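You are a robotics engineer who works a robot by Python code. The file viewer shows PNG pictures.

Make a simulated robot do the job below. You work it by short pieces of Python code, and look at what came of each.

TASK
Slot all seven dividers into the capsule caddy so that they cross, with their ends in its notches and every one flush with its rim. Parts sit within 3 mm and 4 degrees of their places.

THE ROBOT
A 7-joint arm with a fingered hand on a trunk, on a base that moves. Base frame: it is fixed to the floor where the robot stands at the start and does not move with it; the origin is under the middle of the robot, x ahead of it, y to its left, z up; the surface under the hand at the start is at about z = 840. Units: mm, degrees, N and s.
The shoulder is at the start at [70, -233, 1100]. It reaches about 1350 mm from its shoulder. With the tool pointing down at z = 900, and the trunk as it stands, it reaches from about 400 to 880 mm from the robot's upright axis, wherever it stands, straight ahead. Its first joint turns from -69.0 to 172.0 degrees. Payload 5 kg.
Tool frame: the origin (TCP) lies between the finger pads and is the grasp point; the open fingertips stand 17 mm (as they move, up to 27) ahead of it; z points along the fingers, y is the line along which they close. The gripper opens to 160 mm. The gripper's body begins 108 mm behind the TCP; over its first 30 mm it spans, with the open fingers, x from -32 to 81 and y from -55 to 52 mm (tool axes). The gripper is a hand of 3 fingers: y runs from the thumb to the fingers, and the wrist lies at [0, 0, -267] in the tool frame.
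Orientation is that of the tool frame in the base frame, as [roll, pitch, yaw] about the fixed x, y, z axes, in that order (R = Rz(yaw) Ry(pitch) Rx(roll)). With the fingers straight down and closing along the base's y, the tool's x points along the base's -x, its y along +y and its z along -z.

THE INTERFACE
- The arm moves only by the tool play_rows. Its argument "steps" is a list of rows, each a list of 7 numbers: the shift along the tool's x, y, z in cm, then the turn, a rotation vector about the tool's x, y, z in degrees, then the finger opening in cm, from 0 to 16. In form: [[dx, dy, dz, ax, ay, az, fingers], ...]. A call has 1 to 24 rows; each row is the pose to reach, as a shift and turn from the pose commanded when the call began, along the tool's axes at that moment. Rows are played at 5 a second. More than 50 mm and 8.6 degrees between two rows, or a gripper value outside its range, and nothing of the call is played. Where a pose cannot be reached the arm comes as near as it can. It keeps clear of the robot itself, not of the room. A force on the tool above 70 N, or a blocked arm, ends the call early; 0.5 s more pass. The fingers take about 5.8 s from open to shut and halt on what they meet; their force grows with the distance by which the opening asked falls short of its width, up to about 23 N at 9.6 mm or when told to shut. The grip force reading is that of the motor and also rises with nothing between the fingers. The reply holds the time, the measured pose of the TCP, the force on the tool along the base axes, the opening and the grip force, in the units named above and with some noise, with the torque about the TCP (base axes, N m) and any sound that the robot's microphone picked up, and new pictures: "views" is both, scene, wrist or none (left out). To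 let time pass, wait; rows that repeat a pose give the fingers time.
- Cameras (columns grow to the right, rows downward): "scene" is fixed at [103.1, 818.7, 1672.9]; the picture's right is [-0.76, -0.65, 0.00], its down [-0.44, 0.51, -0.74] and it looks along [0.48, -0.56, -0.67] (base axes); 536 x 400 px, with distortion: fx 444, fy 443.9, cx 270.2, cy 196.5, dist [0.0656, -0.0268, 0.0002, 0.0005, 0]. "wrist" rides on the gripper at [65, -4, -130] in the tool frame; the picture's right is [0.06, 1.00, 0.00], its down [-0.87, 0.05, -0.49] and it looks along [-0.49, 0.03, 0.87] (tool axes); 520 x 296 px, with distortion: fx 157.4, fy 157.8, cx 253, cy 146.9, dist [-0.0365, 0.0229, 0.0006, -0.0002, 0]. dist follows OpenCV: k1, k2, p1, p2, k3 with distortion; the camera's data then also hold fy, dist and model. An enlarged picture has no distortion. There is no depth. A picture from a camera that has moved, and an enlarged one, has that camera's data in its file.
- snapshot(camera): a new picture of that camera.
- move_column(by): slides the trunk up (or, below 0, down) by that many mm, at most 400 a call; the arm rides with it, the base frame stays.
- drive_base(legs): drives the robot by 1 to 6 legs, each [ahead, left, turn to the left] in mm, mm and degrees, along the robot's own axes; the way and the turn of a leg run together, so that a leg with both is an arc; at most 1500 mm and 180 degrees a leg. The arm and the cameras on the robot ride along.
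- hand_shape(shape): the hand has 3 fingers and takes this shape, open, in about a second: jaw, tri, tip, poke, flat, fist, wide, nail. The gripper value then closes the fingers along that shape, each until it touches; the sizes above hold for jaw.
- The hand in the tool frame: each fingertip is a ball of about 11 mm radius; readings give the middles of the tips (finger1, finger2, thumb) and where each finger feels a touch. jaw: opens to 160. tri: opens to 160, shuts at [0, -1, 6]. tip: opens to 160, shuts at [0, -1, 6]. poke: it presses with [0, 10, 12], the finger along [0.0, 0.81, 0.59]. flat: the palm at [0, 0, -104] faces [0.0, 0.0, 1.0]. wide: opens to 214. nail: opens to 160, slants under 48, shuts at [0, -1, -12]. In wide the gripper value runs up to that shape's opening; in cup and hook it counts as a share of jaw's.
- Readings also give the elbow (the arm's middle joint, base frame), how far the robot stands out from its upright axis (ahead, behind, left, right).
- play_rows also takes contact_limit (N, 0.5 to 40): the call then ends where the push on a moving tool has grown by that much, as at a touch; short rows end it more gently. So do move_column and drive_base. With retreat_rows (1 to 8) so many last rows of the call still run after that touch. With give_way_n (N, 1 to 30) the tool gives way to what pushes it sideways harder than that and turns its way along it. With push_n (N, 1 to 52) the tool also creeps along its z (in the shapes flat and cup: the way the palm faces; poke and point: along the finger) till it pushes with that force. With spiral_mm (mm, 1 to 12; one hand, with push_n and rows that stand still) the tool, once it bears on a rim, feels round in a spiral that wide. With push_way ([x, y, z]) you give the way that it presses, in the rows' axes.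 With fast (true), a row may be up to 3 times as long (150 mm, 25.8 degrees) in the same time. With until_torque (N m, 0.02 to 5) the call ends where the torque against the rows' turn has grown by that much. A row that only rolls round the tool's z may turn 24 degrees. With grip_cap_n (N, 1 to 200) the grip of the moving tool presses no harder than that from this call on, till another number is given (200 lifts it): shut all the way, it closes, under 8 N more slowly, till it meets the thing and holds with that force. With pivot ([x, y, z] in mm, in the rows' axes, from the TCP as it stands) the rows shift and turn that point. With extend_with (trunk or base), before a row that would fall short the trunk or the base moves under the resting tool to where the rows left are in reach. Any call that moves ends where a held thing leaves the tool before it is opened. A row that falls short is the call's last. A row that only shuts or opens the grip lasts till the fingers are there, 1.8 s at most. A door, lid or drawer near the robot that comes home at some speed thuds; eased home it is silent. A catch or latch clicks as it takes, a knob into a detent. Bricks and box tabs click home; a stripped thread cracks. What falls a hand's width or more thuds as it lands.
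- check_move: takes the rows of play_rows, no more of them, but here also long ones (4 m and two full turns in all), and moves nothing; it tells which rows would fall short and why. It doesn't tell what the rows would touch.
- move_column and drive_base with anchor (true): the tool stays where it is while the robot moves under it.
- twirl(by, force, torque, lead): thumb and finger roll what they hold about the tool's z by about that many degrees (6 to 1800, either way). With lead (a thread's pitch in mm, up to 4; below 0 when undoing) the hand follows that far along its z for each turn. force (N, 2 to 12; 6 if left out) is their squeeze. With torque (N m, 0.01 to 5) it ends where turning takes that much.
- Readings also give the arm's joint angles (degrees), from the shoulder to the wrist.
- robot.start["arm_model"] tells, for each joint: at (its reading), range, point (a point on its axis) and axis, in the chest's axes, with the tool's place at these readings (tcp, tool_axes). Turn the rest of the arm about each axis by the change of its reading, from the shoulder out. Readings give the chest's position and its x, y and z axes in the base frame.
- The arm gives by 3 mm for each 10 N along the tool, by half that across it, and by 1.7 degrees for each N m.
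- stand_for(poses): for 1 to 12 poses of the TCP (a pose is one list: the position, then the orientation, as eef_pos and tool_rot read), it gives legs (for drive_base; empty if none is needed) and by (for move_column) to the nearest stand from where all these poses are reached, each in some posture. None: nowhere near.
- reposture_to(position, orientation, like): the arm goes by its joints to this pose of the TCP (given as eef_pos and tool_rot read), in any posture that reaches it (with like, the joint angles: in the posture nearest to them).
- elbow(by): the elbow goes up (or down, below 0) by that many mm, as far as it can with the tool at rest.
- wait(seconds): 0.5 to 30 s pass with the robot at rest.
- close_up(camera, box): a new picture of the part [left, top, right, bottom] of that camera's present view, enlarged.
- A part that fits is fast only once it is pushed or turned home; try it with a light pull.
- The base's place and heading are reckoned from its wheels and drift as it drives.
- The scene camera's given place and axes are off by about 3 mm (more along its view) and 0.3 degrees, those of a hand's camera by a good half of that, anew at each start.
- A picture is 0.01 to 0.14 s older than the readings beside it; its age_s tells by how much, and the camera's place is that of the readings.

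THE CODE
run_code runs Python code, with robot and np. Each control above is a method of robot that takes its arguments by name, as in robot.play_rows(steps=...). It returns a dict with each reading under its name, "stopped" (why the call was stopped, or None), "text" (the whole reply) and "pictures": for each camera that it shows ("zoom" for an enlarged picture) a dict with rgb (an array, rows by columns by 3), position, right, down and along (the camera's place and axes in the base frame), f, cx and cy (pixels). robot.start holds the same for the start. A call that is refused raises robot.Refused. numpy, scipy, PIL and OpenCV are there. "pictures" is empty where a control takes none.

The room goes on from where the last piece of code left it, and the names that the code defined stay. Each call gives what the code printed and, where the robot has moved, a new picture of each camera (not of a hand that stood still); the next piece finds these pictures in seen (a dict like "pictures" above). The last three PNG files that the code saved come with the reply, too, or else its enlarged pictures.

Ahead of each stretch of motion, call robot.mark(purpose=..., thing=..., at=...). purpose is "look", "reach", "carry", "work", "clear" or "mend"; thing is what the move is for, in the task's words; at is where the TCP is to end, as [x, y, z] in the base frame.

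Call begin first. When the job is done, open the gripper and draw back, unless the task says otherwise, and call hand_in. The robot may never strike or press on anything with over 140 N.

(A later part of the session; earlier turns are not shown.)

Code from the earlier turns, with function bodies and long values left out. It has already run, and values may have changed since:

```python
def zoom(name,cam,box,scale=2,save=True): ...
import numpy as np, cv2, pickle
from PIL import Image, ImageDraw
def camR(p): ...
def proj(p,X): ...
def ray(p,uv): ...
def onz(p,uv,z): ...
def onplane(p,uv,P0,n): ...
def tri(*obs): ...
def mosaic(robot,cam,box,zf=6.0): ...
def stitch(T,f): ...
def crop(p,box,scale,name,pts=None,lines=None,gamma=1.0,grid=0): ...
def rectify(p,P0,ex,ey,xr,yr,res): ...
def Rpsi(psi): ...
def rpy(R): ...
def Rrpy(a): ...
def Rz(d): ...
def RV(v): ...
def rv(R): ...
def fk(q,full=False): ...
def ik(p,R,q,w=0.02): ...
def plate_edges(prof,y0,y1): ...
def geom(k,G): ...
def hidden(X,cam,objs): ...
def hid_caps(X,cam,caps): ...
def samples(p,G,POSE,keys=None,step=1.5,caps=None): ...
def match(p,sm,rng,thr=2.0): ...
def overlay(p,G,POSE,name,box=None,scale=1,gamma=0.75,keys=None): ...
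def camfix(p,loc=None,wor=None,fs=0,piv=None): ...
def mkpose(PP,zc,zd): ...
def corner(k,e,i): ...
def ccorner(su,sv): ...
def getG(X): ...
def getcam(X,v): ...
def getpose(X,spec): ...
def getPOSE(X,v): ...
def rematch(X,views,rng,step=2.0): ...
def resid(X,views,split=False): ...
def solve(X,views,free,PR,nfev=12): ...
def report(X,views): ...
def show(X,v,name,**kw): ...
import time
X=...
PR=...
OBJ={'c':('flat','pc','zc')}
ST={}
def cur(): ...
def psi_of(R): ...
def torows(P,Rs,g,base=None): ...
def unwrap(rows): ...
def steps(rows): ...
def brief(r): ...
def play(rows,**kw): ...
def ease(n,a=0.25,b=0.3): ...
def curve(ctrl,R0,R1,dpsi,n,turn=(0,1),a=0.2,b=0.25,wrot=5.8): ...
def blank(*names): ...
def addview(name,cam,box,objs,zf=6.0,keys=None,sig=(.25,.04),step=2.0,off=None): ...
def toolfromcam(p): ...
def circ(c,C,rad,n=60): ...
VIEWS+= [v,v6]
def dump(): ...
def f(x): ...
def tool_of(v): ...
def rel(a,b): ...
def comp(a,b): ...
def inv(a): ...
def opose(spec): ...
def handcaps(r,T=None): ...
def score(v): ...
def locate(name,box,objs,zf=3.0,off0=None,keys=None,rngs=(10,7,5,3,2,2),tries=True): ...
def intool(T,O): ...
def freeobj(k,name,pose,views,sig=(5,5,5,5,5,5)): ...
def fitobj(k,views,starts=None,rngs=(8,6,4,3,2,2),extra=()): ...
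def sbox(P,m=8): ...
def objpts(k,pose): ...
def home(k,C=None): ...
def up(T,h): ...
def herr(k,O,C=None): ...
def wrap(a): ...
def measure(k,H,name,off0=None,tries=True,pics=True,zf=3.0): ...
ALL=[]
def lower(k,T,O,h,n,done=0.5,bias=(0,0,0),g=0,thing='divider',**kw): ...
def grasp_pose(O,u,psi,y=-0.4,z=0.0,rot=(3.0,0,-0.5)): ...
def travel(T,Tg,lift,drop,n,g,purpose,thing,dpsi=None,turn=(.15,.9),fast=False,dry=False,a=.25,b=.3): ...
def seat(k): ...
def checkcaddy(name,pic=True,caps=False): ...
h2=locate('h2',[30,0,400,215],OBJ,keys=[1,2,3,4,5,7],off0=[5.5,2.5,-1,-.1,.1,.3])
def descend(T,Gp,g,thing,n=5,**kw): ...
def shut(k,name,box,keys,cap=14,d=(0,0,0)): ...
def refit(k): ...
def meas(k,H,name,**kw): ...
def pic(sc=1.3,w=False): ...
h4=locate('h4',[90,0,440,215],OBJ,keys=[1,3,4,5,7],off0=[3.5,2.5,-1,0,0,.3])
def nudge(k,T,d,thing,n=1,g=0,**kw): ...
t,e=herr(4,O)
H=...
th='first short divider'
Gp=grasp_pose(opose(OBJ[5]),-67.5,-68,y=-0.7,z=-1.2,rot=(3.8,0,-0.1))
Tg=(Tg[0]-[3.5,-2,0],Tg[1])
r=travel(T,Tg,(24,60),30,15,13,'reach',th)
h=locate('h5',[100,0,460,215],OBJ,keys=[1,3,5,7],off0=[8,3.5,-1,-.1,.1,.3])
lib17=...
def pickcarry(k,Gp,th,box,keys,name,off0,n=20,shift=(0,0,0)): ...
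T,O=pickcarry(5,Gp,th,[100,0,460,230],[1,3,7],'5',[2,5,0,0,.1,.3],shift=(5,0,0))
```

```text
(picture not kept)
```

```python
w,s=ST['w'],ST['s']
a=np.array(show(X,w,None,box=(380,0,530,550),scale=2.2,gamma=1)); b=np.array(crop(w['p'],(380,0,530,550),2.2,None))
Image.fromarray(np.hstack([a,b])).save('o1.png')
show(X,s,'o2.png',box=(100,50,620,320),scale=2.6,gamma=1.2)
def edgeres(v,k):
    r=resid(X,[v],True)[(v['name'],k)]; m=v['m'][k]; E=geom(k,getG(X))[0]
    for i in np.unique(m['idx']):
        q=m['idx']==i; print('  ',E[i].ravel().round(0),q.sum(),np.median(r[q]).round(2),m['n'][q][0].round(1),m['w'][q].mean().round(1))
edgeres(w,5); print(); edgeres(s,5); print(X[w['off']],ST['T'][0]-cur()[0]); blank('o3.png')
```

```text
[-106.   -3.    0.  106.   -3.    0.] 51 0.03 [1.  0.1] 1.0
   [-106.    3.    0.  106.    3.    0.] 55 -0.19 [1.  0.1] 0.9
   [-106.   -3.    0. -106.    3.    0.] 1 0.83 [ 0. -1.] 1.0
   [ 14.   3. -53.  14.   3. -41.] 2 1.71 [0.8 0.6] 1.0
   [  7.   3. -41.   7.   3. -53.] 4 1.64 [-0.6 -0.8] 1.0
   [-31.   3. -53. -31.   3. -27.] 11 -0.18 [-1.   0.3] 1.0
   [-39.   3. -27. -39.   3. -53.] 5 1.11 [ 1.  -0.2] 0.9
   [-97.   3. -55. -97.   3. -17.] 5 0.16 [-1.   0.1] 1.0
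   [ -97.    3.  -17. -106.    3.  -17.] 3 0.03 [-1.  -0.1] 1.0
   [-106.    3.  -17. -106.    3.    0.] 7 -0.1 [-1.   0.1] 1.0

   [-106.   -3.    0.  106.   -3.    0.] 74 0.37 [-0.2  1. ] 1.0
   [-106.    3.    0.  106.    3.    0.] 82 -0.28 [-0.2  1. ] 1.0
   [106.  -3.   0. 106.  -3. -17.] 7 0.18 [-1.   0.2] 1.0
   [106.   3.   0. 106.   3. -17.] 7 0.01 [-1.   0.2] 1.0
   [106.  -3.   0. 106.   3.   0.] 1 -0.24 [0.8 0.5] 1.0
   [106.  -3. -17.  97.  -3. -17.] 3 0.21 [ 0.2 -1. ] 1.0
   [106.  -3. -17. 106.   3. -17.] 1 -0.38 [0.8 0.5] 1.0
   [ 97.  -3. -17.  97.  -3. -55.] 17 -0.01 [-1.   0.2] 1.0
   [ 97.   3. -17.  97.   3. -55.] 14 -0.19 [-1.   0.2] 1.0
   [ 97.  -3. -55.  97.   3. -55.] 1 -0.26 [0.9 0.5] 1.0
   [ 59.  -3. -53.  59.  -3. -14.] 18 -0.15 [ 1.  -0.3] 1.0
   [ 52.  -3. -14.  52.  -3. -53.] 18 0.01 [-1.   0.3] 1.0
   [ 52.   3. -14.  52.   3. -53.] 15 -0.21 [-1.   0.3] 1.0
   [ 14.  -3. -53.  14.  -3. -41.] 4 -0.23 [ 1.  -0.3] 1.0
   [  7.  -3. -41.   7.  -3. -53.] 4 0.11 [-1.   0.3] 1.0
   [-31.  -3. -53. -31.  -3. -27.] 11 -0.09 [ 0.9 -0.3] 1.0
   [-39.  -3. -27. -39.  -3. -53.] 11 0.1 [-0.9  0.3] 1.0
   [-39.   3. -27. -39.   3. -53.] 1 2.1 [-0.9  0.3] 1.0
[ 0.77  7.36 -0.65  0.01 -0.02  0.37] [1.79 7.07 0.3 ]
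at 75 s; pictures: o1.png, o2.png, o3.png
```

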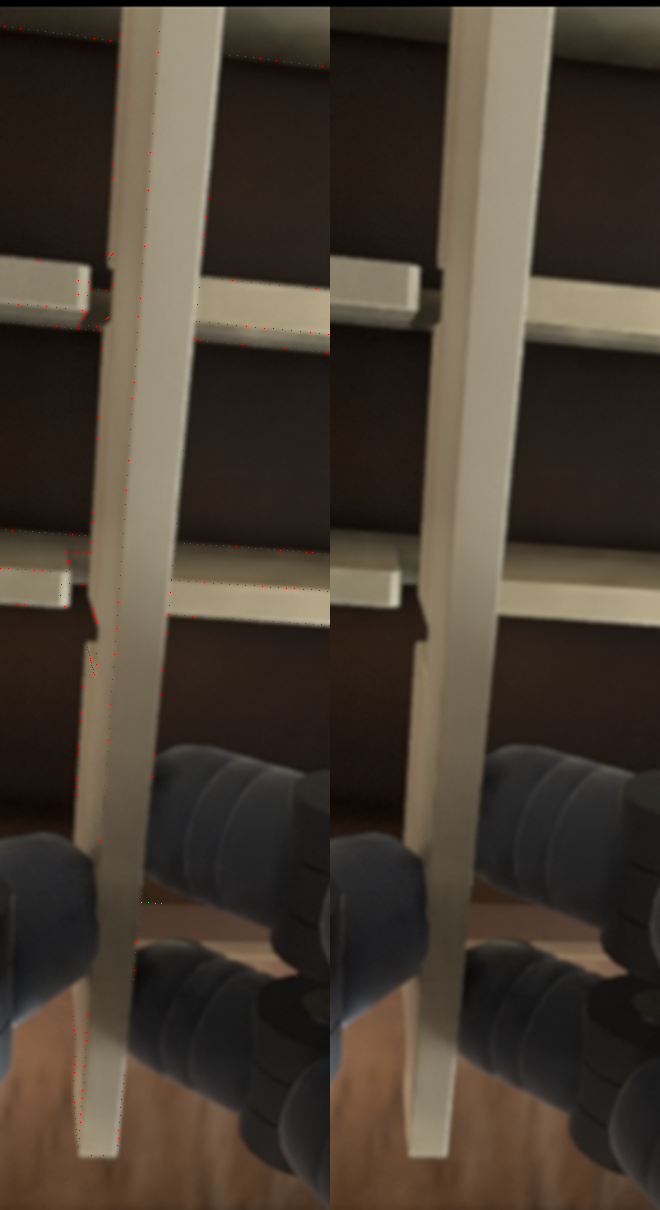

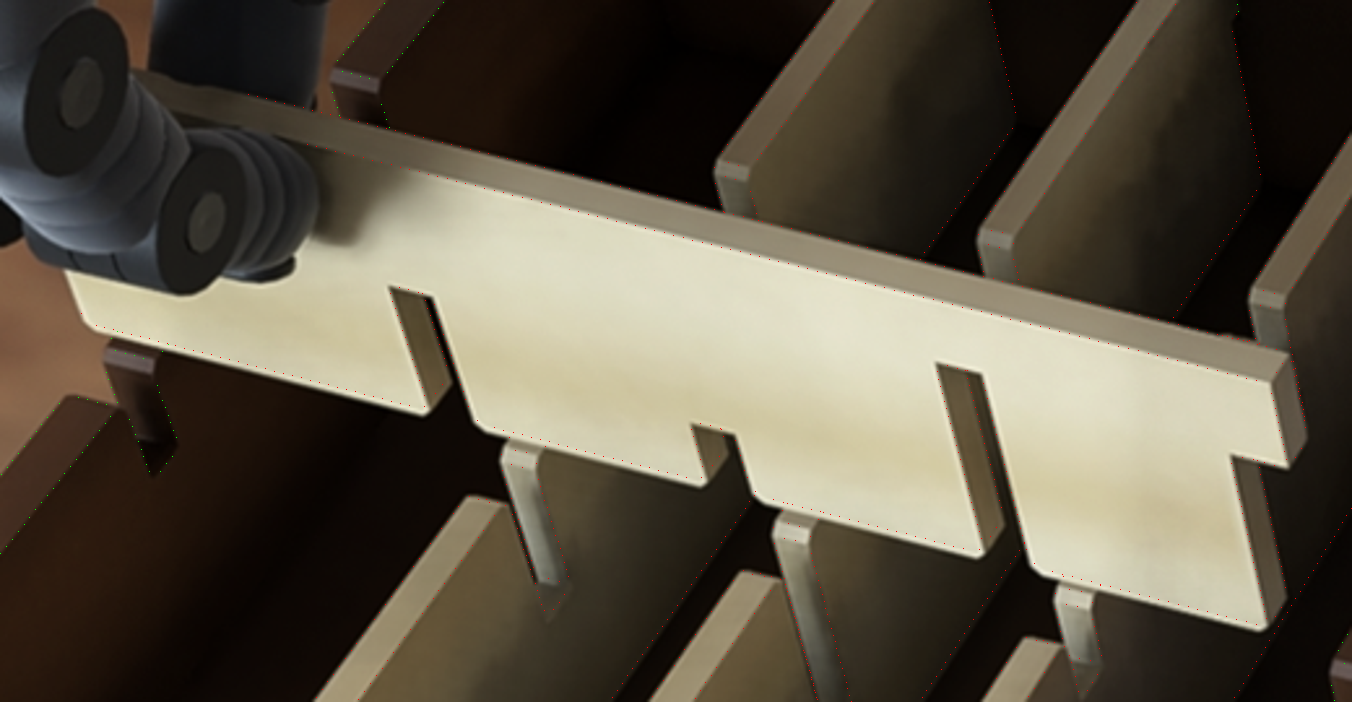

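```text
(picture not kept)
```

```python
lib18=r'''
def getcam(X,v):
    p=v['p']
    if v['cam']=='scene': q=camfix(p,None,X['scene'],X['fs'][0]); k=X['sk']
    else: q=camfix(p,X['mount'],X[v['off']],X['fs'][1],piv=v.get('piv')); k=X['wk']
    q.update(cx=q['cx']+q['f']*k[0]/100,cy=q['cy']+q['f']*k[1]/100,fy=q['f']*(1+k[2]/100),dist=np.array([k[3]/100,0,0,0,0])); return q
'''
open('lib18.py','w').write(lib18); exec(lib18)
X['wk']=np.zeros(4); X['sk']=np.zeros(4); PR['wk']=(np.zeros(4),np.array([1,1,.5,.5])); PR['sk']=(np.zeros(4),np.array([.4,.4,.3,.3]))
import copy; XB=copy.deepcopy(X)
BV=VIEWS+[h2,h4,h]+[a for w_,s_ in ALL if w_['name'] in ('w6h','w6n','w2h','w2l','w4h','w4m','w5h') for a in (w_,s_)]
# placed dividers may have shifted between views: give each pair its own copy
for w_,s_ in ALL:
    if w_['name'] in ('w2h','w2l'):
        freeobj(6,'x6'+w_['name'],opose(w_['objs'][6]),[w_,s_],sig=(2,2,.1,2,2,1))
fr=['G','scene','mount','fs','wk','sk','zc','zd']
for v_ in BV:
    if v_['cam']=='wrist' and v_['off'] not in fr: fr.append(v_['off'])
    for k_,sp_ in v_['objs'].items():
        if (v_.get('keys') is None or k_ in v_['keys']) and sp_[1] not in fr: fr.append(sp_[1])
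PR['pc']=(X['pc'].copy(),np.array([.05,.05,.02])); PR['zc']=(X['zc'].copy(),np.array([.05])); PR['p7']=(X['p7'].copy(),np.array([.3,.3,1]))
t0=time.time()
for rng in (3,2): rematch(X,BV,rng); SD=solve(X,BV,fr,PR,4)
del PR['pc']; print(time.time()-t0); report(X,BV)
for k_ in ['scene','mount','fs','wk','sk','zc','zd','pc']: print(k_,X[k_],SD[k_])
print({a:round(float(b),2) for a,b in getG(X).items()})
T=tool_of(w); O=opose(w['objs'][5]); print(intool(T,O)); herr(5,O); blank('o1.png','o2.png','o3.png')
```

```text
16.39153790473938
SR 1:338/0.12 2:382/0.15 3:348/0.10 4:430/0.10 5:329/0.11 6:389/0.15 7:342/0.13
SC c:1197/0.16
WR c:97/0.48 1:330/0.10 2:379/0.15 3:320/0.16 4:373/0.29 5:247/0.23 6:104/0.48
WC c:775/0.37 1:67/0.09 2:58/0.16
W3R c:60/0.21 2:393/0.39 3:329/0.40 4:411/0.24 5:316/0.37 6:231/0.56 7:22/0.24
W3C c:1068/0.18
h6 c:10/0.67 1:222/0.11 2:196/0.18 3:125/0.17 4:149/0.23 5:136/0.20 6:386/0.52 7:211/0.33
h6b 1:41/0.32 2:87/0.09 3:125/0.18 4:152/0.35 5:126/0.35 6:387/0.62 7:215/0.41
h2 1:130/0.08 2:271/0.21 3:180/0.44 4:187/0.23 5:207/0.42 7:176/0.49
h4 1:137/0.21 3:143/0.14 4:132/0.23 5:179/0.26 7:143/0.48
h5 1:192/0.07 3:185/0.09 5:181/0.12 7:159/0.39
w6h c:491/0.21 6:309/0.18
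s6h c:497/0.14 6:324/0.14
w6n c:359/0.21 6:324/0.32
s6n c:435/0.14 6:270/0.11
w2h c:442/0.26 6:137/0.39 2:229/0.34
s2h c:509/0.17 6:251/0.12 2:265/0.12
w2l c:319/0.29 6:106/0.43 2:226/0.29
s2l c:513/0.17 6:253/0.11 2:230/0.09
w4h c:312/0.18 6:155/0.39 2:132/0.23 4:146/0.22
s4h c:711/0.16 6:357/0.11 2:52/0.09 4:392/0.15
w4m c:229/0.36 6:102/0.42 2:78/0.15 4:146/0.20
s4m c:541/0.16 6:348/0.14 2:254/0.12 4:352/0.12
w5h c:265/0.23 6:70/0.28 2:337/0.27 4:357/0.29 5:139/0.28
s5h c:405/0.14 6:225/0.08 2:232/0.11 4:270/0.12 5:289/0.30
scene [-1.25 -5.94 -5.89  0.17  0.43  0.21] [0.89 0.85 1.67 0.07 0.05 0.04]
mount [ 0.44 -0.1  -1.2  -0.04  0.31 -0.5 ] [0.01 0.01 0.01 0.08 0.06 0.07]
fs [-0.58 -0.26] [0.13 0.16]
wk [-0.03 -0.49  0.19  0.01] [0.03 0.18 0.05 0.02]
sk [0.12 1.7  0.74 0.21] [0.08 0.21 0.12 0.16]
zc [904.41] [0.04]
zd [902.43] [0.1]
pc [770.42 491.44 -66.87] [0.05 0.05 0.02]
{'uA': -96.9, 'uB': -49.88, 'uC': 3.06, 'uD': 65.98, 'vP': -35.03, 'vQ': 10.86, 'vR': 55.88, 'w': 7.18, 'ch': 1.59, 'cw': 7.28, 'cch': 1.41, 'cu': 148.81, 'cv': 106.75, 'wall': 8.91, 'nd': 17.65, 'T': 6.06, 'H': 54.13, 'eh': 17.38, 'el': 9.01, 'LL': 148.21, 'LS': 106.26, 'cH': 60.0}
(array([67.35,  0.2 , -2.28]), array([5.32, 0.13, 0.55]))
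  vs home: along,across,up [-1.74 -2.54 71.59] roll,pitch,yaw [ 0.8  -0.04 -0.24]
at 75 s; pictures: o1.png, o2.png, o3.png
```

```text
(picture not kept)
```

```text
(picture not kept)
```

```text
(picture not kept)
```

```python
for k_ in XB: X[k_]=XB[k_].copy()
T,O=refit(5)
r,H=lower(5,T,O,45,6,done=0.35,thing=th,contact_limit=4)
T,O=meas(5,H,'5i'); pic(w=True)
```

```text
w5h c:259/0.20 6:69/0.18 2:334/0.27 4:357/0.30 5:143/0.29
s5h c:403/0.12 6:224/0.07 2:232/0.11 4:270/0.11 5:289/0.24
  caddy moved [ 0. -0.  0.]
6  vs home: along,across,up [ 0.56 -0.28 -0.02] roll,pitch,yaw [-0.07  0.    0.02]
2  vs home: along,across,up [ 0.25  0.57 -0.04] roll,pitch,yaw [-0.21 -0.01 -0.  ]
4  vs home: along,across,up [-0.53  0.28  0.08] roll,pitch,yaw [ 0.32  0.01 -0.  ]
  in tool [67.58  0.22 -2.  ] [5.23 0.07 0.71]
held  vs home: along,across,up [-1.72 -2.41 72.37] roll,pitch,yaw [ 0.73 -0.01 -0.26]
t 77.1 pos [830.8, 507.4, 948.8] rot [174.8, 0.0, -156.8] F [0.5, -0.4, 0.3] M [0.01, -0.03, 0.02] w 2.1 gf 23.2 stop None
   tips [[15.4, 10.7, 5.4], [-15.1, 10.4, 5.8], [-0.5, -12.2, 3.9]] q [121.0, -1.6, -129.7, 62.6, -63.3, 49.2, 42.0] {'touch': [[15.2, 3.0, 4.8], [-14.7, 1.8, 4.8], [0.8, -2.3, 4.8]], "joints allow a turn about the tool's z of": [140.0, -230.0]}
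w5i c:172/0.23 6:44/0.20 2:317/0.23 4:334/0.24 5:142/0.27
s5i c:243/0.11 6:237/0.08 2:225/0.13 4:281/0.12 5:276/0.21
  caddy moved [ 0.   -0.02  0.03]
6  vs home: along,across,up [ 0.54 -0.29 -0.03] roll,pitch,yaw [ 0.   -0.03 -0.01]
2  vs home: along,across,up [ 0.18  0.54 -0.03] roll,pitch,yaw [-0.14 -0.03 -0.03]
4  vs home: along,across,up [-0.61  0.25  0.1 ] roll,pitch,yaw [ 0.3  -0.02 -0.03]
  in tool [67.14  0.26 -1.59] [ 4.9  -0.11  0.74]
held  vs home: along,across,up [ 0.61 -0.39 45.04] roll,pitch,yaw [-0.16  0.1  -0.34]
at 77 s; pictures: scene, wrist, o1.png, o2.png, o3.png
```

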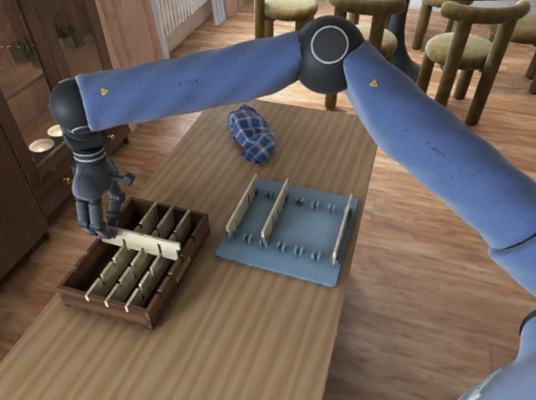

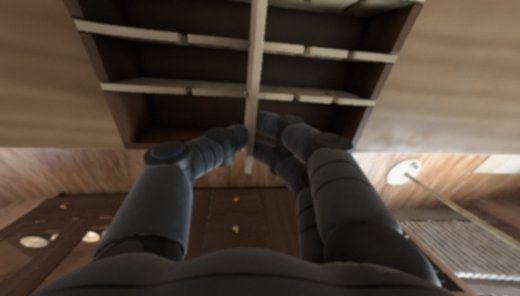

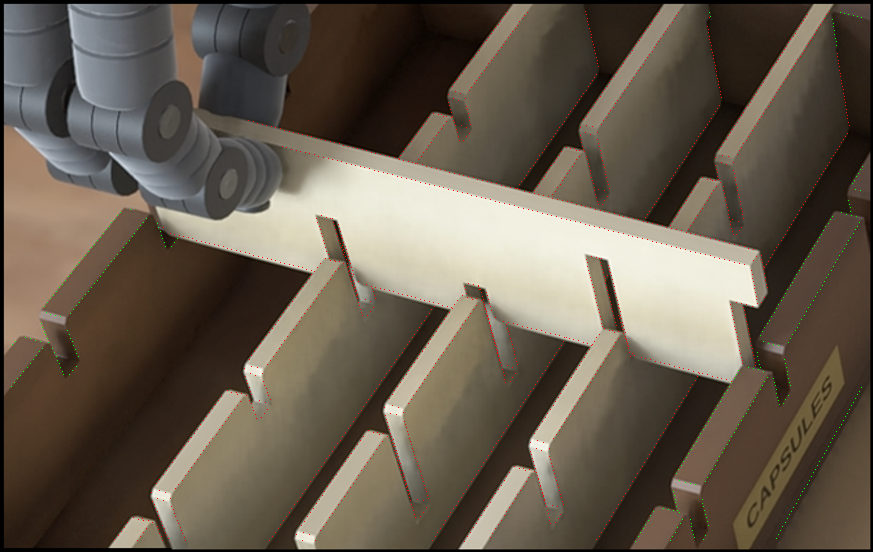

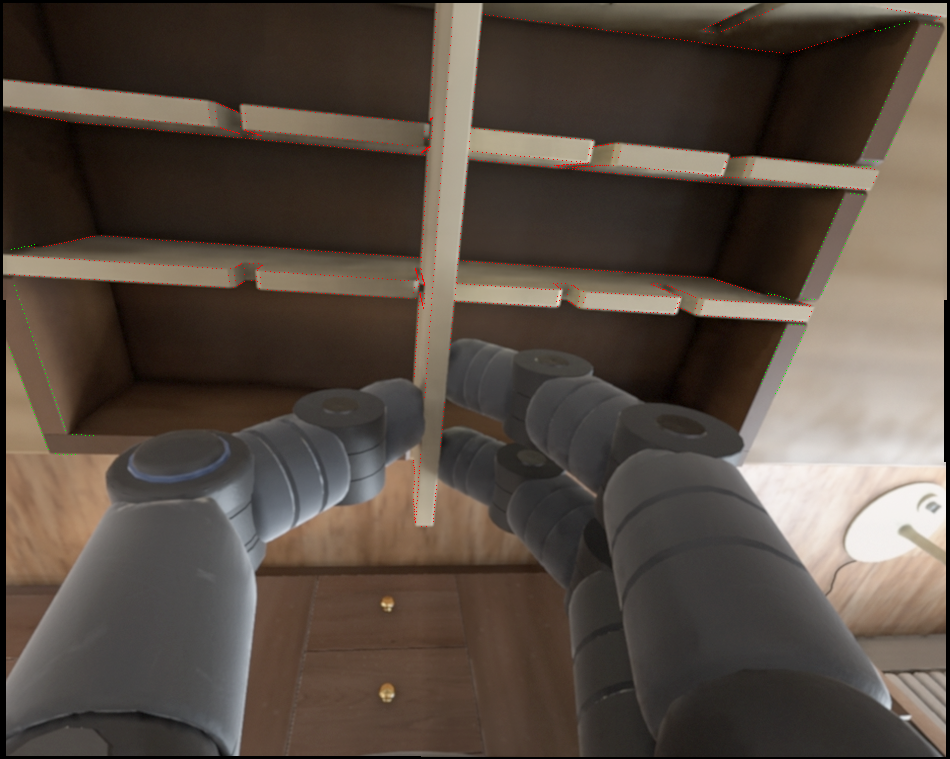

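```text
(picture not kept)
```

```python
def ok(k,O,r,h):
    t,R=rel(home(k),O); e=rv(R); return (not r['stopped']) and abs(e[1])<0.7 and abs(t[2]-h)<2 and abs(e[0])<1.5
r,H=lower(5,T,O,31,5,done=0.25,bias=(0.1,-0.2,0),thing=th,contact_limit=5)
T,O=meas(5,H,'5j')
if ok(5,O,r,31):
    r,H=lower(5,T,O,20,4,done=0.3,bias=(-0.1,0.1,0),thing=th,contact_limit=5)
    T,O=meas(5,H,'5k')
pic()
```

```text
t 78.6 pos [830.6, 507.9, 933.4] rot [174.7, 0.1, -156.2] F [0.8, -0.7, -1.0] M [0.06, -0.02, -0.01] w 2.1 gf 23.0 stop None
   tips [[15.4, 10.7, 5.4], [-15.1, 10.4, 5.8], [-0.5, -12.2, 3.9]] q [120.1, -1.3, -129.4, 63.2, -62.7, 48.0, 42.0] {'touch': [[14.6, 3.3, 5.2], [-15.3, 1.9, 4.7], [0.3, -3.5, 5.1]], "joints allow a turn about the tool's z of": [140.0, -230.0]}
w5j c:132/0.24 6:30/0.21 2:306/0.20 4:323/0.25 5:129/0.21
s5j c:205/0.13 6:222/0.08 2:208/0.13 4:261/0.11 5:247/0.30
  caddy moved [ 0.01 -0.05 -0.02]
6  vs home: along,across,up [ 0.44 -0.31  0.  ] roll,pitch,yaw [-0.03  0.01  0.04]
2  vs home: along,across,up [ 0.04  0.53 -0.03] roll,pitch,yaw [-0.19  0.02  0.02]
4  vs home: along,across,up [-0.53  0.35  0.06] roll,pitch,yaw [0.1  0.01 0.03]
  in tool [67.27  0.48 -1.59] [ 4.85 -0.19  0.94]
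held  vs home: along,across,up [ 0.57  0.08 30.22] roll,pitch,yaw [-0.26  0.13 -0.  ]
t 79.7 pos [831.6, 509.3, 922.8] rot [175.3, -0.3, -156.3] F [-0.8, 0.6, -0.2] M [0.03, -0.02, 0.06] w 2.1 gf 23.2 stop None
   tips [[15.4, 10.7, 5.4], [-15.1, 10.4, 5.8], [-0.5, -12.2, 3.9]] q [119.5, -1.8, -129.7, 62.7, -62.9, 47.7, 41.9] {'touch': [[15.3, 2.5, 4.8], [-15.1, 2.3, 5.6], [0.1, -3.4, 5.2]], "joints allow a turn about the tool's z of": [140.0, -230.0]}
w5k c:112/0.25 6:6/0.54 2:311/0.18 4:312/0.26 5:138/0.22
s5k c:205/0.13 6:233/0.08 2:213/0.12 4:254/0.10 5:214/0.33
  caddy moved [ 0.07 -0.04 -0.01]
6  vs home: along,across,up [0.53 0.13 0.  ] roll,pitch,yaw [-0.16 -0.01  0.02]
2  vs home: along,across,up [ 0.01  0.57 -0.03] roll,pitch,yaw [-0.13  0.01  0.01]
4  vs home: along,across,up [-0.27  0.45  0.02] roll,pitch,yaw [ 0.03 -0.01  0.02]
  in tool [67.26  0.38 -2.32] [ 4.82 -0.04  0.82]
held  vs home: along,across,up [-0.65  0.01 20.88] roll,pitch,yaw [ 0.22 -0.32  0.1 ]
at 80 s; pictures: scene, wrist, o1.png, o2.png, o3.png
```

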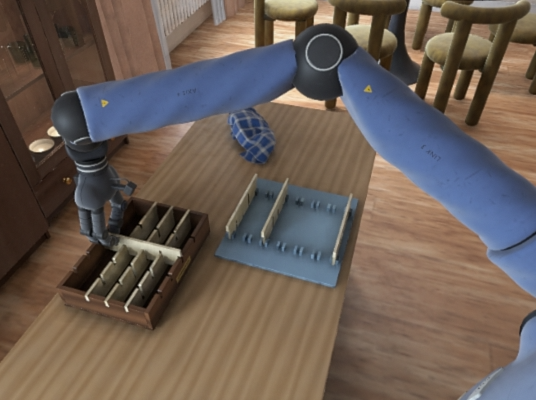

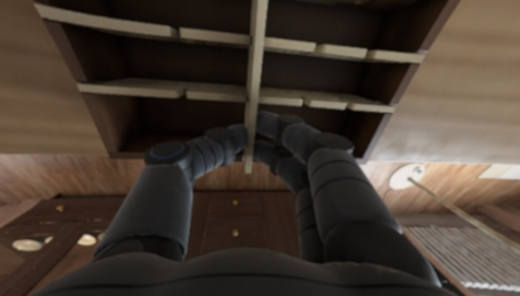

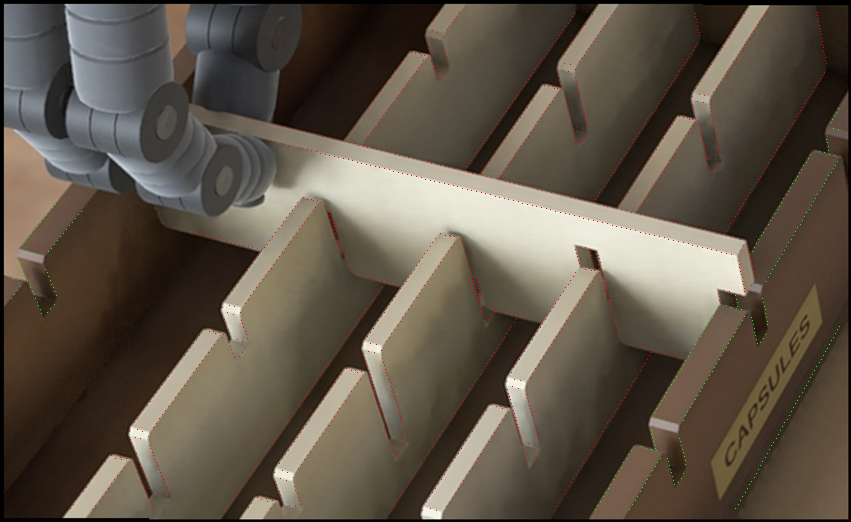

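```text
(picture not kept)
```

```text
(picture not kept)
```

```python
r,H=lower(5,T,O,1.0,7,done=0.3,bias=(-0.35,0.05,0),thing=th,contact_limit=5)
T,O=meas(5,H,'5l'); pic()
```

```text
t 81.4 pos [832.6, 509.0, 904.6] rot [175.1, 0.1, -156.3] F [-0.1, 1.1, 0.7] M [0.03, -0.02, -0.08] w 2.1 gf 23.6 stop None
   tips [[15.4, 10.7, 5.4], [-15.1, 10.4, 5.8], [-0.5, -12.2, 3.9]] q [118.2, -0.8, -128.8, 64.0, -62.0, 45.3, 42.9] {'touch': [[14.1, 3.0, 4.9], [-14.4, 1.8, 4.6], [-0.1, -2.8, 4.8]], "joints allow a turn about the tool's z of": [140.0, -230.0]}
w5l c:105/0.18 2:284/0.15 4:270/0.24 5:133/0.11
s5l c:188/0.10 6:233/0.09 2:219/0.12 4:253/0.11 5:188/0.26
  caddy moved [-0.02  0.09  0.03]
6  vs home: along,across,up [ 0.57 -0.05 -0.  ] roll,pitch,yaw [ 0.18 -0.01  0.02]
2  vs home: along,across,up [ 0.18  0.51 -0.02] roll,pitch,yaw [ 0.09 -0.   -0.03]
4  vs home: along,across,up [0.3  0.41 0.05] roll,pitch,yaw [ 0.08 -0.05 -0.02]
  in tool [67.01  0.49 -2.45] [4.66 0.47 0.91]
held  vs home: along,across,up [-0.46  0.46  0.83] roll,pitch,yaw [-0.11 -0.22 -0.03]
at 81 s; pictures: scene, wrist, o1.png, o2.png, o3.png
```

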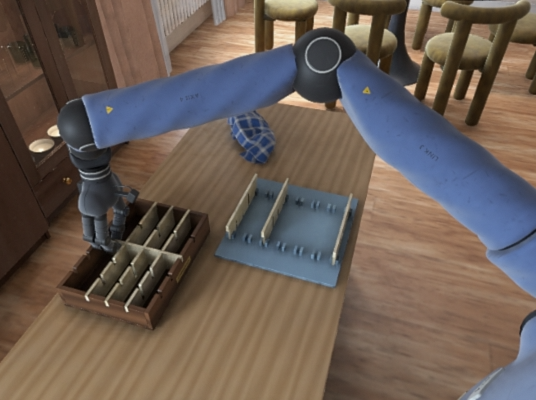

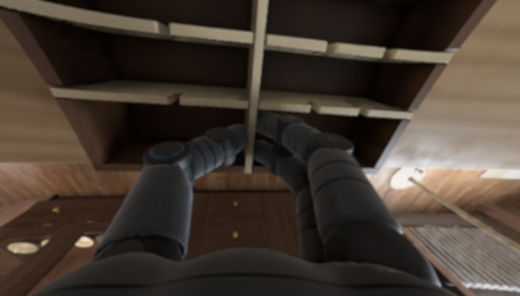

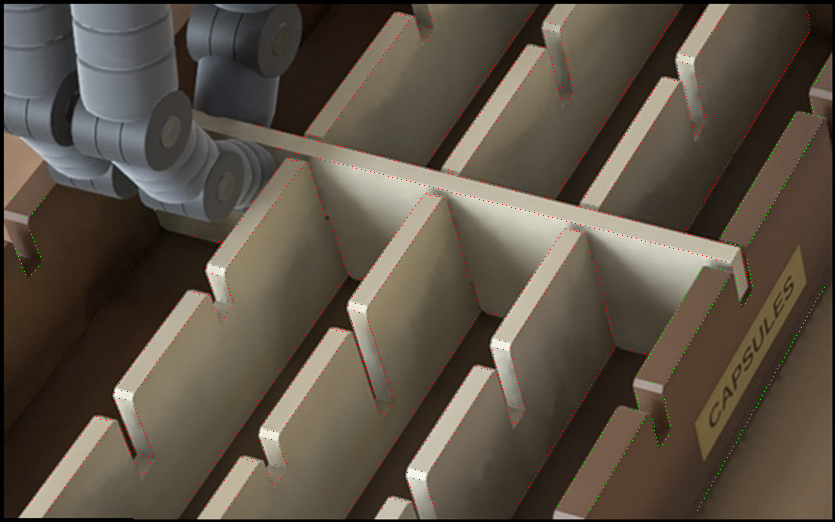

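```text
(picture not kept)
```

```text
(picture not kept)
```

```python
lib19=r'''
def nextone(kold,thold,T,k,th,psi,shift,off0,box,keys,n=17):
    robot.mark(purpose='clear',thing=thold,at=list(map(float,cur()[0])))
    r=play([[0,0,0,0,0,0,1.3]])
    Gp=grasp_pose(opose(OBJ[k]),-67.8,psi,y=-0.7,z=-1.0,rot=(4.2,0,0.2))
    Tg=up(Gp,33); Tg=(Tg[0]+shift,Tg[1])
    r=travel(T,Tg,(26,64),32,n,13,'reach',th,turn=(.12,.92),a=.22,b=.27); assert not r['stopped']
    seat(kold); checkcaddy('k%d'%kold)
    h=locate('h%d'%k,box,OBJ,keys=keys,off0=off0)
    print('grasp target in tool',rel(ST['T'],Gp)[0],rv(rel(ST['T'],Gp)[1]))
    show(X,h,'o1.png',scale=1); blank('o3.png'); return Gp
'''
open('lib19.py','w').write(lib19); exec(lib19)
# the nudged divider, refitted flat on the rack from the scene camera
t3,R3=opose(OBJ[3]); X['p3b']=np.array([t3[0],t3[1],rpy(R3)[2]]); OBJ[3]=('flat','p3b','zd')
sr=addview('sr3','scene',[215,165,362,280],OBJ,keys=[1,3,7])
for rng in (4,2,2): rematch(X,[sr],rng); solve(X,[sr],['p3b'],PR)
report(X,[sr]); print(t3,X['p3b'])
old=th; th='second short divider'
Gp=nextone(5,old,T,3,th,112,(-2.5,4,1.5),[4.5,1.5,-.6,0,-.2,.35],[90,0,440,215],[1,3,7])
```

```text
sr3 1:351/0.12 3:363/0.12 7:335/0.27
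[628.82 171.17 902.27] [628.8  171.09 -67.66]
t 82.6 pos [832.6, 508.7, 904.6] rot [175.1, 0.1, -156.3] F [0.7, 0.3, -0.5] M [0.01, 0.01, -0.04] w 12.3 gf 0.1 stop None
   tips [[14.9, 16.3, 6.3], [-15.2, 17.5, 6.7], [-0.1, -18.5, 5.2]] q [118.2, -0.8, -128.8, 64.0, -62.0, 45.3, 42.8] {'mean force': [-0.17, 0.24, 0.53], "joints allow a turn about the tool's z of": [140.0, -230.0]}
dpsi 88.5 steps [33.37  7.58]
every row is in reach
t 86.4 pos [595.3, 232.6, 936.4] rot [175.7, 0.6, -67.8] F [-0.9, -0.2, 0.3] M [0.01, -0.01, 0.01] w 12.8 gf 0.1 stop None
   tips [[15.3, 16.8, 5.6], [-15.2, 17.5, 6.7], [-0.1, -18.5, 5.2]] q [134.1, 30.7, -128.9, 111.1, -67.0, 33.1, -39.8] {"joints allow a turn about the tool's z of": [210.0, -130.0]}
k5 c:1087/0.15 6:387/0.09 2:346/0.11 4:372/0.11 5:259/0.39
  caddy moved [-0.02 -0.03 -0.03]
6  vs home: along,across,up [ 0.59 -0.21  0.  ] roll,pitch,yaw [ 0.2  -0.01  0.03]
2  vs home: along,across,up [0.23 0.49 0.  ] roll,pitch,yaw [ 0.18 -0.04 -0.02]
4  vs home: along,across,up [0.3  0.44 0.  ] roll,pitch,yaw [0.02 0.01 0.03]
5  vs home: along,across,up [-0.27  0.65  0.  ] roll,pitch,yaw [-0.69 -0.18 -0.14]
h3 1:175/0.17 3:163/0.56 7:210/0.43
  tool [600.67 235.42 935.  ] [175.87   0.56 -67.58] off [ 4.71  3.24 -0.78 -0.02 -0.18  0.36] minus reading [ 5.37  2.82 -1.4 ]
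grasp target in tool [ 2.73 -3.2  33.46] [-0.07  0.56 -0.08]
at 86 s; pictures: scene, wrist, o2.png, o1.png, o3.png
```

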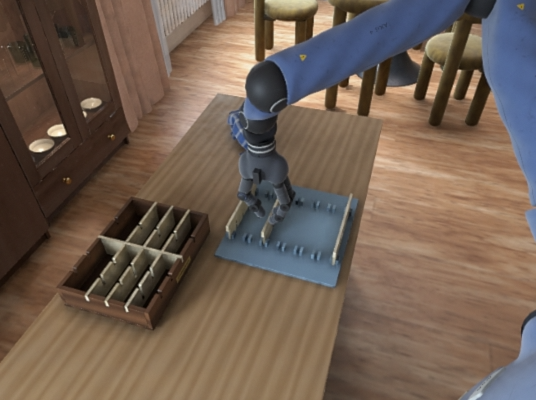

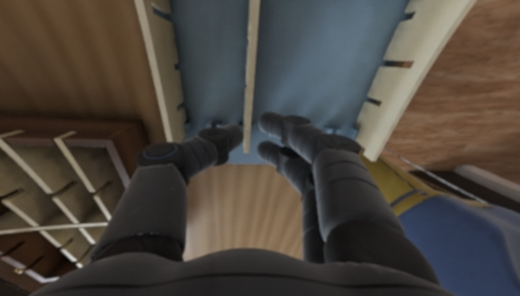

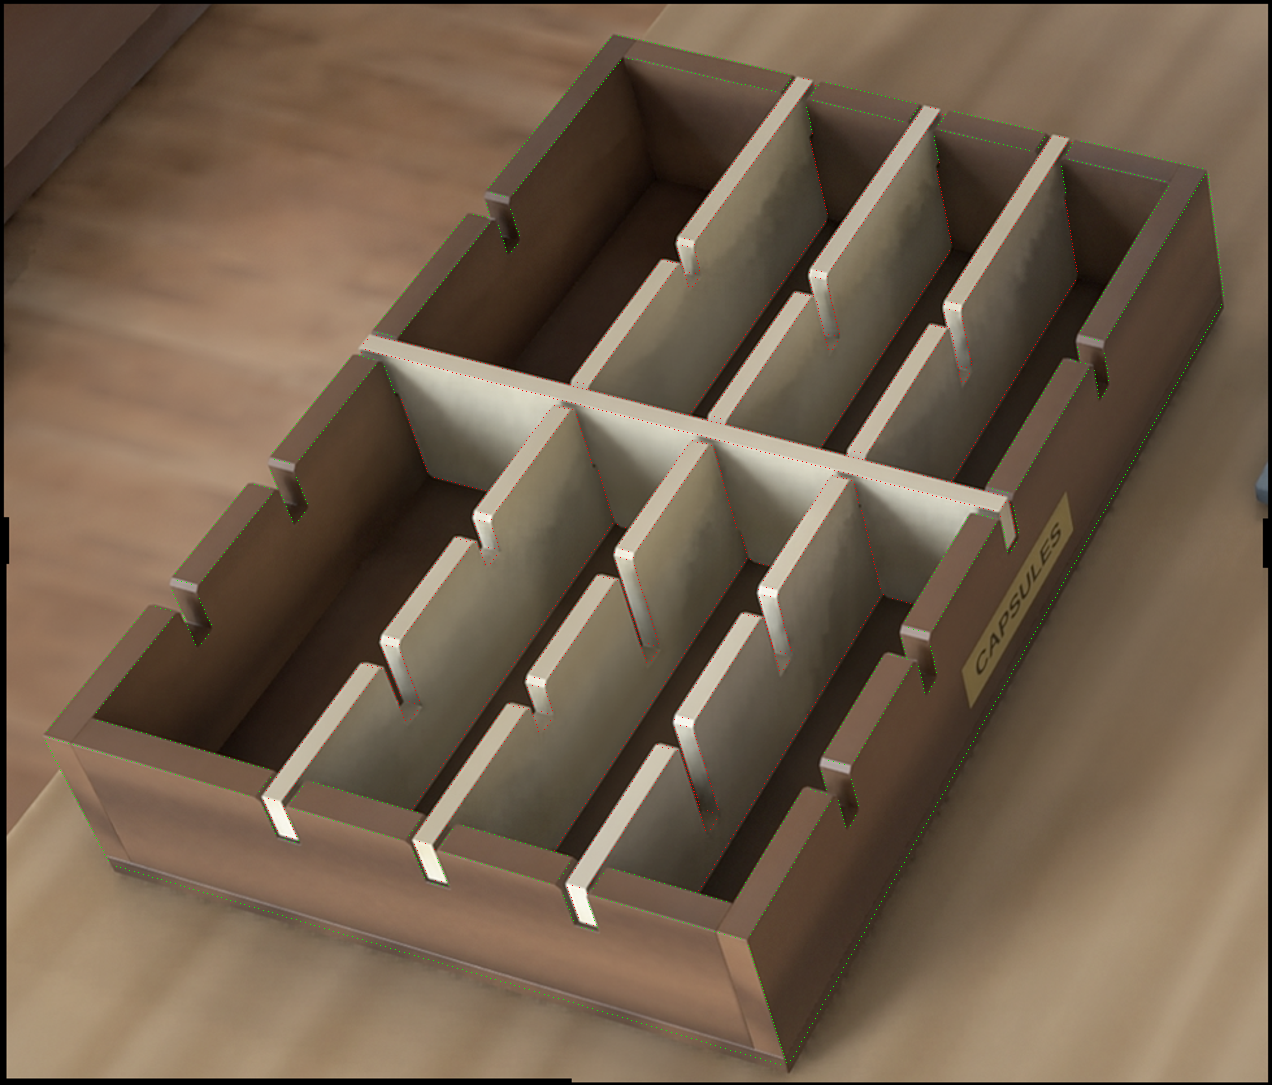

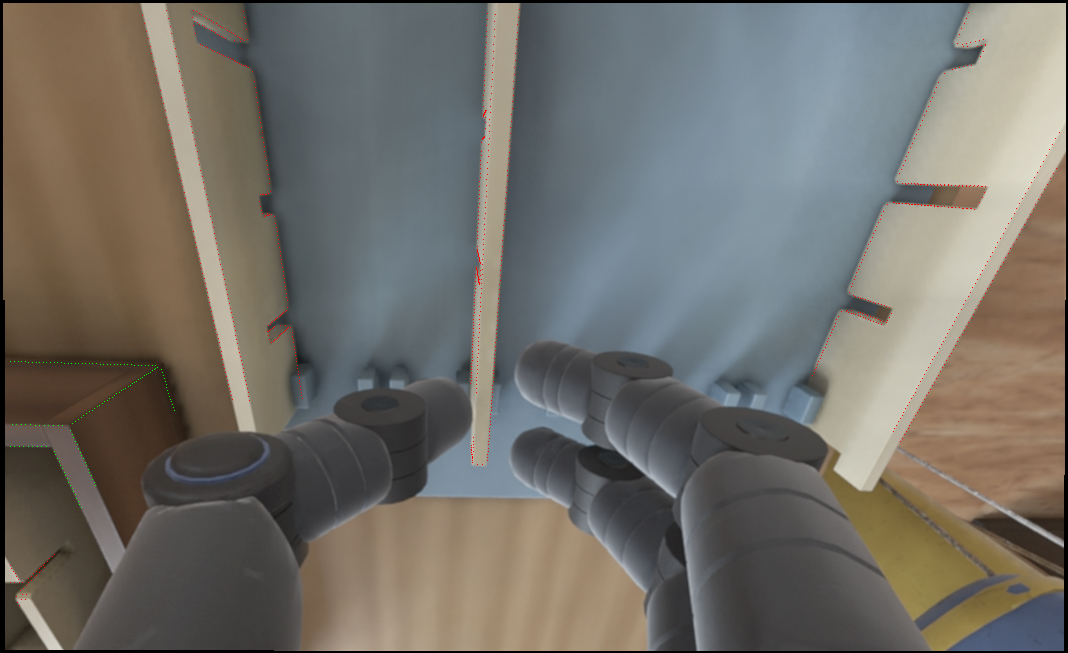

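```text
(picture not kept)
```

```python
T,O=pickcarry(3,Gp,th,[90,0,440,230],[1,7],'3',[1,7,-.6,0,0,.35],n=18,shift=(3,-4,-1.5)); pic(w=True)
```

```text
t 88.3 pos [598.0, 229.5, 903.0] rot [175.3, 0.0, -67.9] F [1.1, -0.2, -0.5] M [0.0, -0.01, -0.02] w 12.8 gf 0.0 stop None
   tips [[15.3, 16.8, 5.6], [-15.2, 17.5, 6.7], [-0.1, -18.5, 5.2]] q [132.1, 30.4, -130.1, 111.6, -65.5, 30.6, -39.0] {"joints allow a turn about the tool's z of": [210.0, -130.0]}
g3 1:143/0.22 7:159/0.43 3:207/0.49
  tool [601.9  232.91 902.53] [175.56  -0.   -67.6 ] off [ 5.32  3.22 -1.56  0.02 -0.22  0.23] minus reading [ 3.9   3.41 -0.47]
[67.41 -1.32  0.12] [ 4.44 -0.    0.06]
at grip y,z -1.3866083131572402 0.11378679052831743
t 89.7 pos [598.3, 229.5, 902.5] rot [175.3, 0.0, -67.9] F [0.4, 1.3, -0.5] M [0.04, 0.01, -0.02] w 3.4 gf 23.1 stop None
   tips [[14.9, 9.6, 6.2], [-15.0, 9.5, 6.0], [0.1, -13.4, 4.0]] q [132.1, 30.3, -130.1, 111.5, -65.5, 30.6, -39.0] {'mean force': [-0.16, -0.05, 0.22], 'touch': [[14.3, 2.5, 5.9], [-15.2, 1.8, 4.7], [0.2, -4.2, 5.2]], "joints allow a turn about the tool's z of": [210.0, -130.0]}
c3 1:145/0.25 7:161/0.43
  tool [602.18 232.94 901.98] [175.54  -0.03 -67.61] off [ 5.06  2.08 -1.2  -0.04 -0.17  0.26] minus reading [ 3.88  3.44 -0.52]
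c3 1:145/0.23 7:161/0.43 3:181/0.39
sc3 7:94/0.41 3:106/0.15
  obj 3 moved (own axes) [-0.08 -0.37  0.56] [ 0.45  0.15 -0.25] sd [0.11 0.15 0.35 0.2  0.12 0.04]
  in tool [67.24 -0.66 -0.87] [ 4.89 -0.2   0.29]
dpsi -89.0 steps [36.92  7.48]
every row is in reach
t 93.8 pos [857.0, 451.1, 973.2] rot [175.3, -0.1, -157.0] F [0.3, -1.1, -0.1] M [-0.02, -0.04, -0.01] w 3.5 gf 23.0 stop None
   tips [[14.9, 9.6, 6.2], [-15.0, 9.5, 6.0], [0.1, -13.4, 4.0]] q [119.4, 0.4, -127.6, 56.2, -73.2, 48.5, 30.0] {'touch': [[15.2, 1.5, 5.5], [-14.8, 2.1, 5.5], [0.3, -4.5, 5.4]], "joints allow a turn about the tool's z of": [150.0, -220.0]}
w3h c:191/0.20 6:91/0.23 2:322/0.33 4:343/0.35 5:139/0.17 3:164/0.45
s3h c:412/0.15 6:130/0.12 2:139/0.15 4:146/0.11 5:250/0.40 3:321/0.28
  caddy moved [-0.14  0.1   0.03]
6  vs home: along,across,up [ 0.64 -0.11 -0.09] roll,pitch,yaw [-0.21 -0.01  0.01]
2  vs home: along,across,up [ 0.28  0.6  -0.03] roll,pitch,yaw [-0.2   0.03 -0.  ]
4  vs home: along,across,up [0.44 0.42 0.04] roll,pitch,yaw [0.07 0.02 0.04]
5  vs home: along,across,up [-0.29  0.7   0.  ] roll,pitch,yaw [-0.47  0.02 -0.05]
  in tool [67.55 -0.94 -1.77] [ 5.53  0.18 -0.03]
held  vs home: along,across,up [-1.48  0.72 69.11] roll,pitch,yaw [ 0.81 -0.3   0.39]
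at 94 s; pictures: scene, wrist, o1.png, o2.png, o3.png
```

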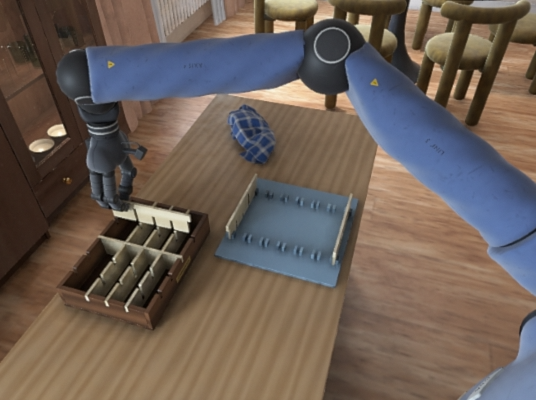

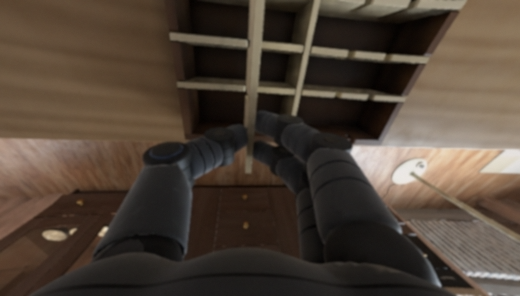

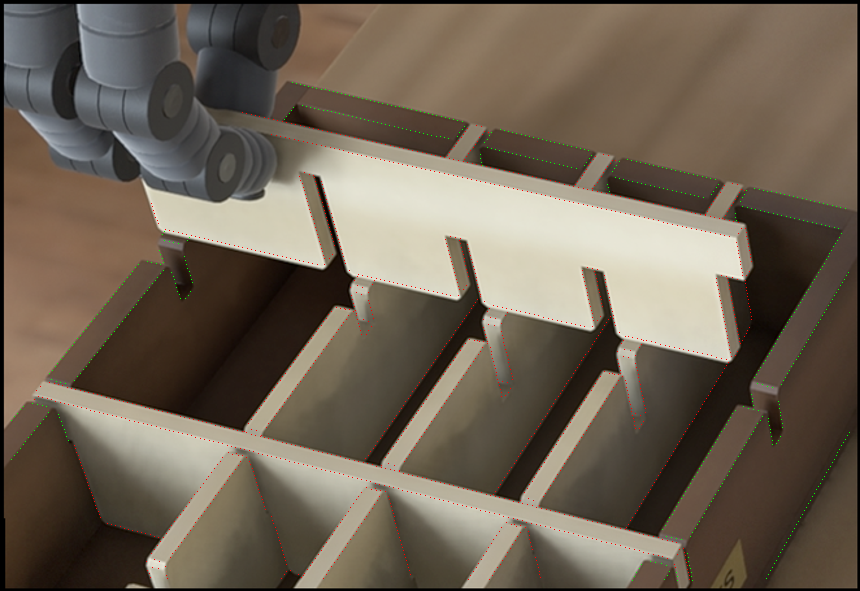

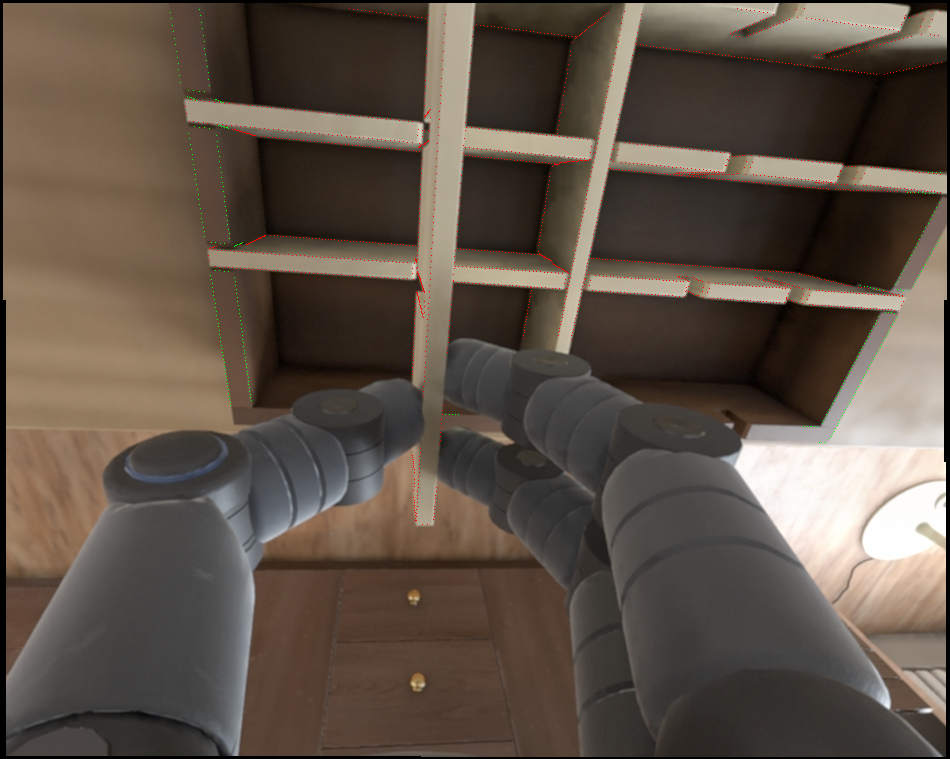

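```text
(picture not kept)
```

```python
lib20=r'''
def insert(k,T,O,th,aim=(-0.2,0.25)):
    aim=np.array([*aim,0.])
    for i,(h,n,done,gain) in enumerate([(45,6,.35,.85),(21,6,.18,.7),(0.8,6,.2,.6)]):
        t,R=rel(home(k),O)
        if t[2]<h+3: continue
        b=aim+(1-gain)*(t-aim)*[1,1,0]
        r,H=lower(k,T,O,h,n,done=done,bias=b,thing=th,contact_limit=5)
        T,O=meas(k,H,'%d_%d_%d'%(k,i,len(ALL))); t,R=rel(home(k),O)
        if not ok(k,O,r,h) or np.abs(t[:2]).max()>1.8: print('HALT'); break
    return T,O
'''
open('lib20.py','w').write(lib20); exec(lib20)
T,O=insert(3,T,O,th); pic()
```

```text
t 95.5 pos [856.7, 450.8, 949.3] rot [174.5, 0.2, -156.9] F [0.4, 0.0, -0.2] M [0.01, -0.02, 0.0] w 3.5 gf 23.1 stop None
   tips [[14.9, 9.6, 6.2], [-15.0, 9.5, 6.0], [0.1, -13.4, 4.0]] q [118.0, 2.2, -125.8, 58.4, -71.7, 45.7, 31.8] {'touch': [[14.3, 2.8, 5.1], [-15.1, 2.4, 4.9], [-0.4, -4.9, 4.7]], "joints allow a turn about the tool's z of": [140.0, -220.0]}
w3_0_23 c:170/0.14 6:44/0.21 2:321/0.27 4:307/0.34 5:121/0.10 3:161/0.26
s3_0_23 c:391/0.12 6:142/0.09 2:159/0.13 4:167/0.08 5:251/0.38 3:312/0.18
  caddy moved [ 0.07 -0.02 -0.01]
6  vs home: along,across,up [ 0.35 -0.2  -0.04] roll,pitch,yaw [-0.2  -0.08  0.02]
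2  vs home: along,across,up [ 0.21  0.61 -0.07] roll,pitch,yaw [-0.23  0.02 -0.  ]
4  vs home: along,across,up [0.16 0.41 0.01] roll,pitch,yaw [ 0.06 -0.01  0.04]
5  vs home: along,across,up [-0.23  0.63  0.02] roll,pitch,yaw [-0.45  0.01 -0.05]
  in tool [66.78 -0.92 -1.38] [5.22 0.03 0.03]
held  vs home: along,across,up [-0.53  1.02 45.02] roll,pitch,yaw [-0.12  0.16  0.26]
t 97.0 pos [855.7, 449.2, 924.6] rot [174.5, 0.2, -157.6] F [-0.2, 0.9, -0.3] M [-0.02, -0.04, -0.02] w 3.6 gf 22.9 stop None
   tips [[14.9, 9.6, 6.2], [-15.0, 9.5, 6.0], [0.1, -13.4, 4.0]] q [116.3, 3.0, -124.8, 59.6, -70.7, 43.4, 33.4] {'touch': [[14.9, 2.5, 4.5], [-14.1, 1.4, 5.5], [0.5, -3.6, 5.5]], "joints allow a turn about the tool's z of": [140.0, -220.0]}
w3_1_24 c:143/0.16 6:2/0.18 2:285/0.24 4:274/0.31 5:105/0.10 3:154/0.18
s3_1_24 c:329/0.14 6:180/0.06 2:213/0.10 4:200/0.09 5:248/0.38 3:224/0.28
  caddy moved [ 0.04  0.04 -0.01]
6  vs home: along,across,up [ 0.35 -0.23  0.  ] roll,pitch,yaw [-0.06 -0.09  0.02]
2  vs home: along,across,up [ 0.22  0.55 -0.03] roll,pitch,yaw [-0.06 -0.02  0.01]
4  vs home: along,across,up [0.36 0.38 0.02] roll,pitch,yaw [ 0.06 -0.02  0.04]
5  vs home: along,across,up [-0.23  0.7   0.02] roll,pitch,yaw [-0.23  0.07  0.01]
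  in tool [66.95 -0.84 -1.87] [5.05 0.34 0.06]
held  vs home: along,across,up [-0.05  1.17 20.23] roll,pitch,yaw [-0.34 -0.01 -0.25]
t 98.6 pos [855.8, 451.8, 905.2] rot [174.9, -0.1, -157.0] F [0.8, 0.4, -1.0] M [0.02, 0.0, -0.05] w 3.0 gf 23.2 stop None
   tips [[14.9, 9.6, 6.2], [-15.0, 9.5, 6.0], [0.1, -13.4, 4.0]] q [115.2, 2.8, -124.9, 59.9, -70.3, 42.2, 33.5] {'touch': [[15.1, 2.7, 5.3], [-15.1, 1.8, 4.5], [0.4, -3.9, 5.1]], "joints allow a turn about the tool's z of": [140.0, -220.0]}
w3_2_25 c:132/0.19 2:264/0.21 4:256/0.27 5:96/0.16 3:133/0.13
s3_2_25 c:262/0.20 6:206/0.08 2:217/0.12 4:252/0.11 5:246/0.35 3:180/0.25
  caddy moved [-0.04  0.06 -0.01]
6  vs home: along,across,up [ 0.71 -0.2   0.  ] roll,pitch,yaw [ 0.17 -0.07  0.04]
2  vs home: along,across,up [ 0.35  0.09 -0.05] roll,pitch,yaw [ 0.09 -0.01 -0.14]
4  vs home: along,across,up [ 0.53 -0.02 -0.02] roll,pitch,yaw [ 0.06 -0.01 -0.13]
5  vs home: along,across,up [-0.24  0.86  0.01] roll,pitch,yaw [-0.29  0.08  0.01]
  in tool [66.91 -0.88 -2.34] [3.02 0.66 0.03]
held  vs home: along,across,up [-0.19  0.2   1.55] roll,pitch,yaw [-1.82 -0.66  0.28]
HALT
at 99 s; pictures: scene, wrist, o1.png, o2.png, o3.png
```

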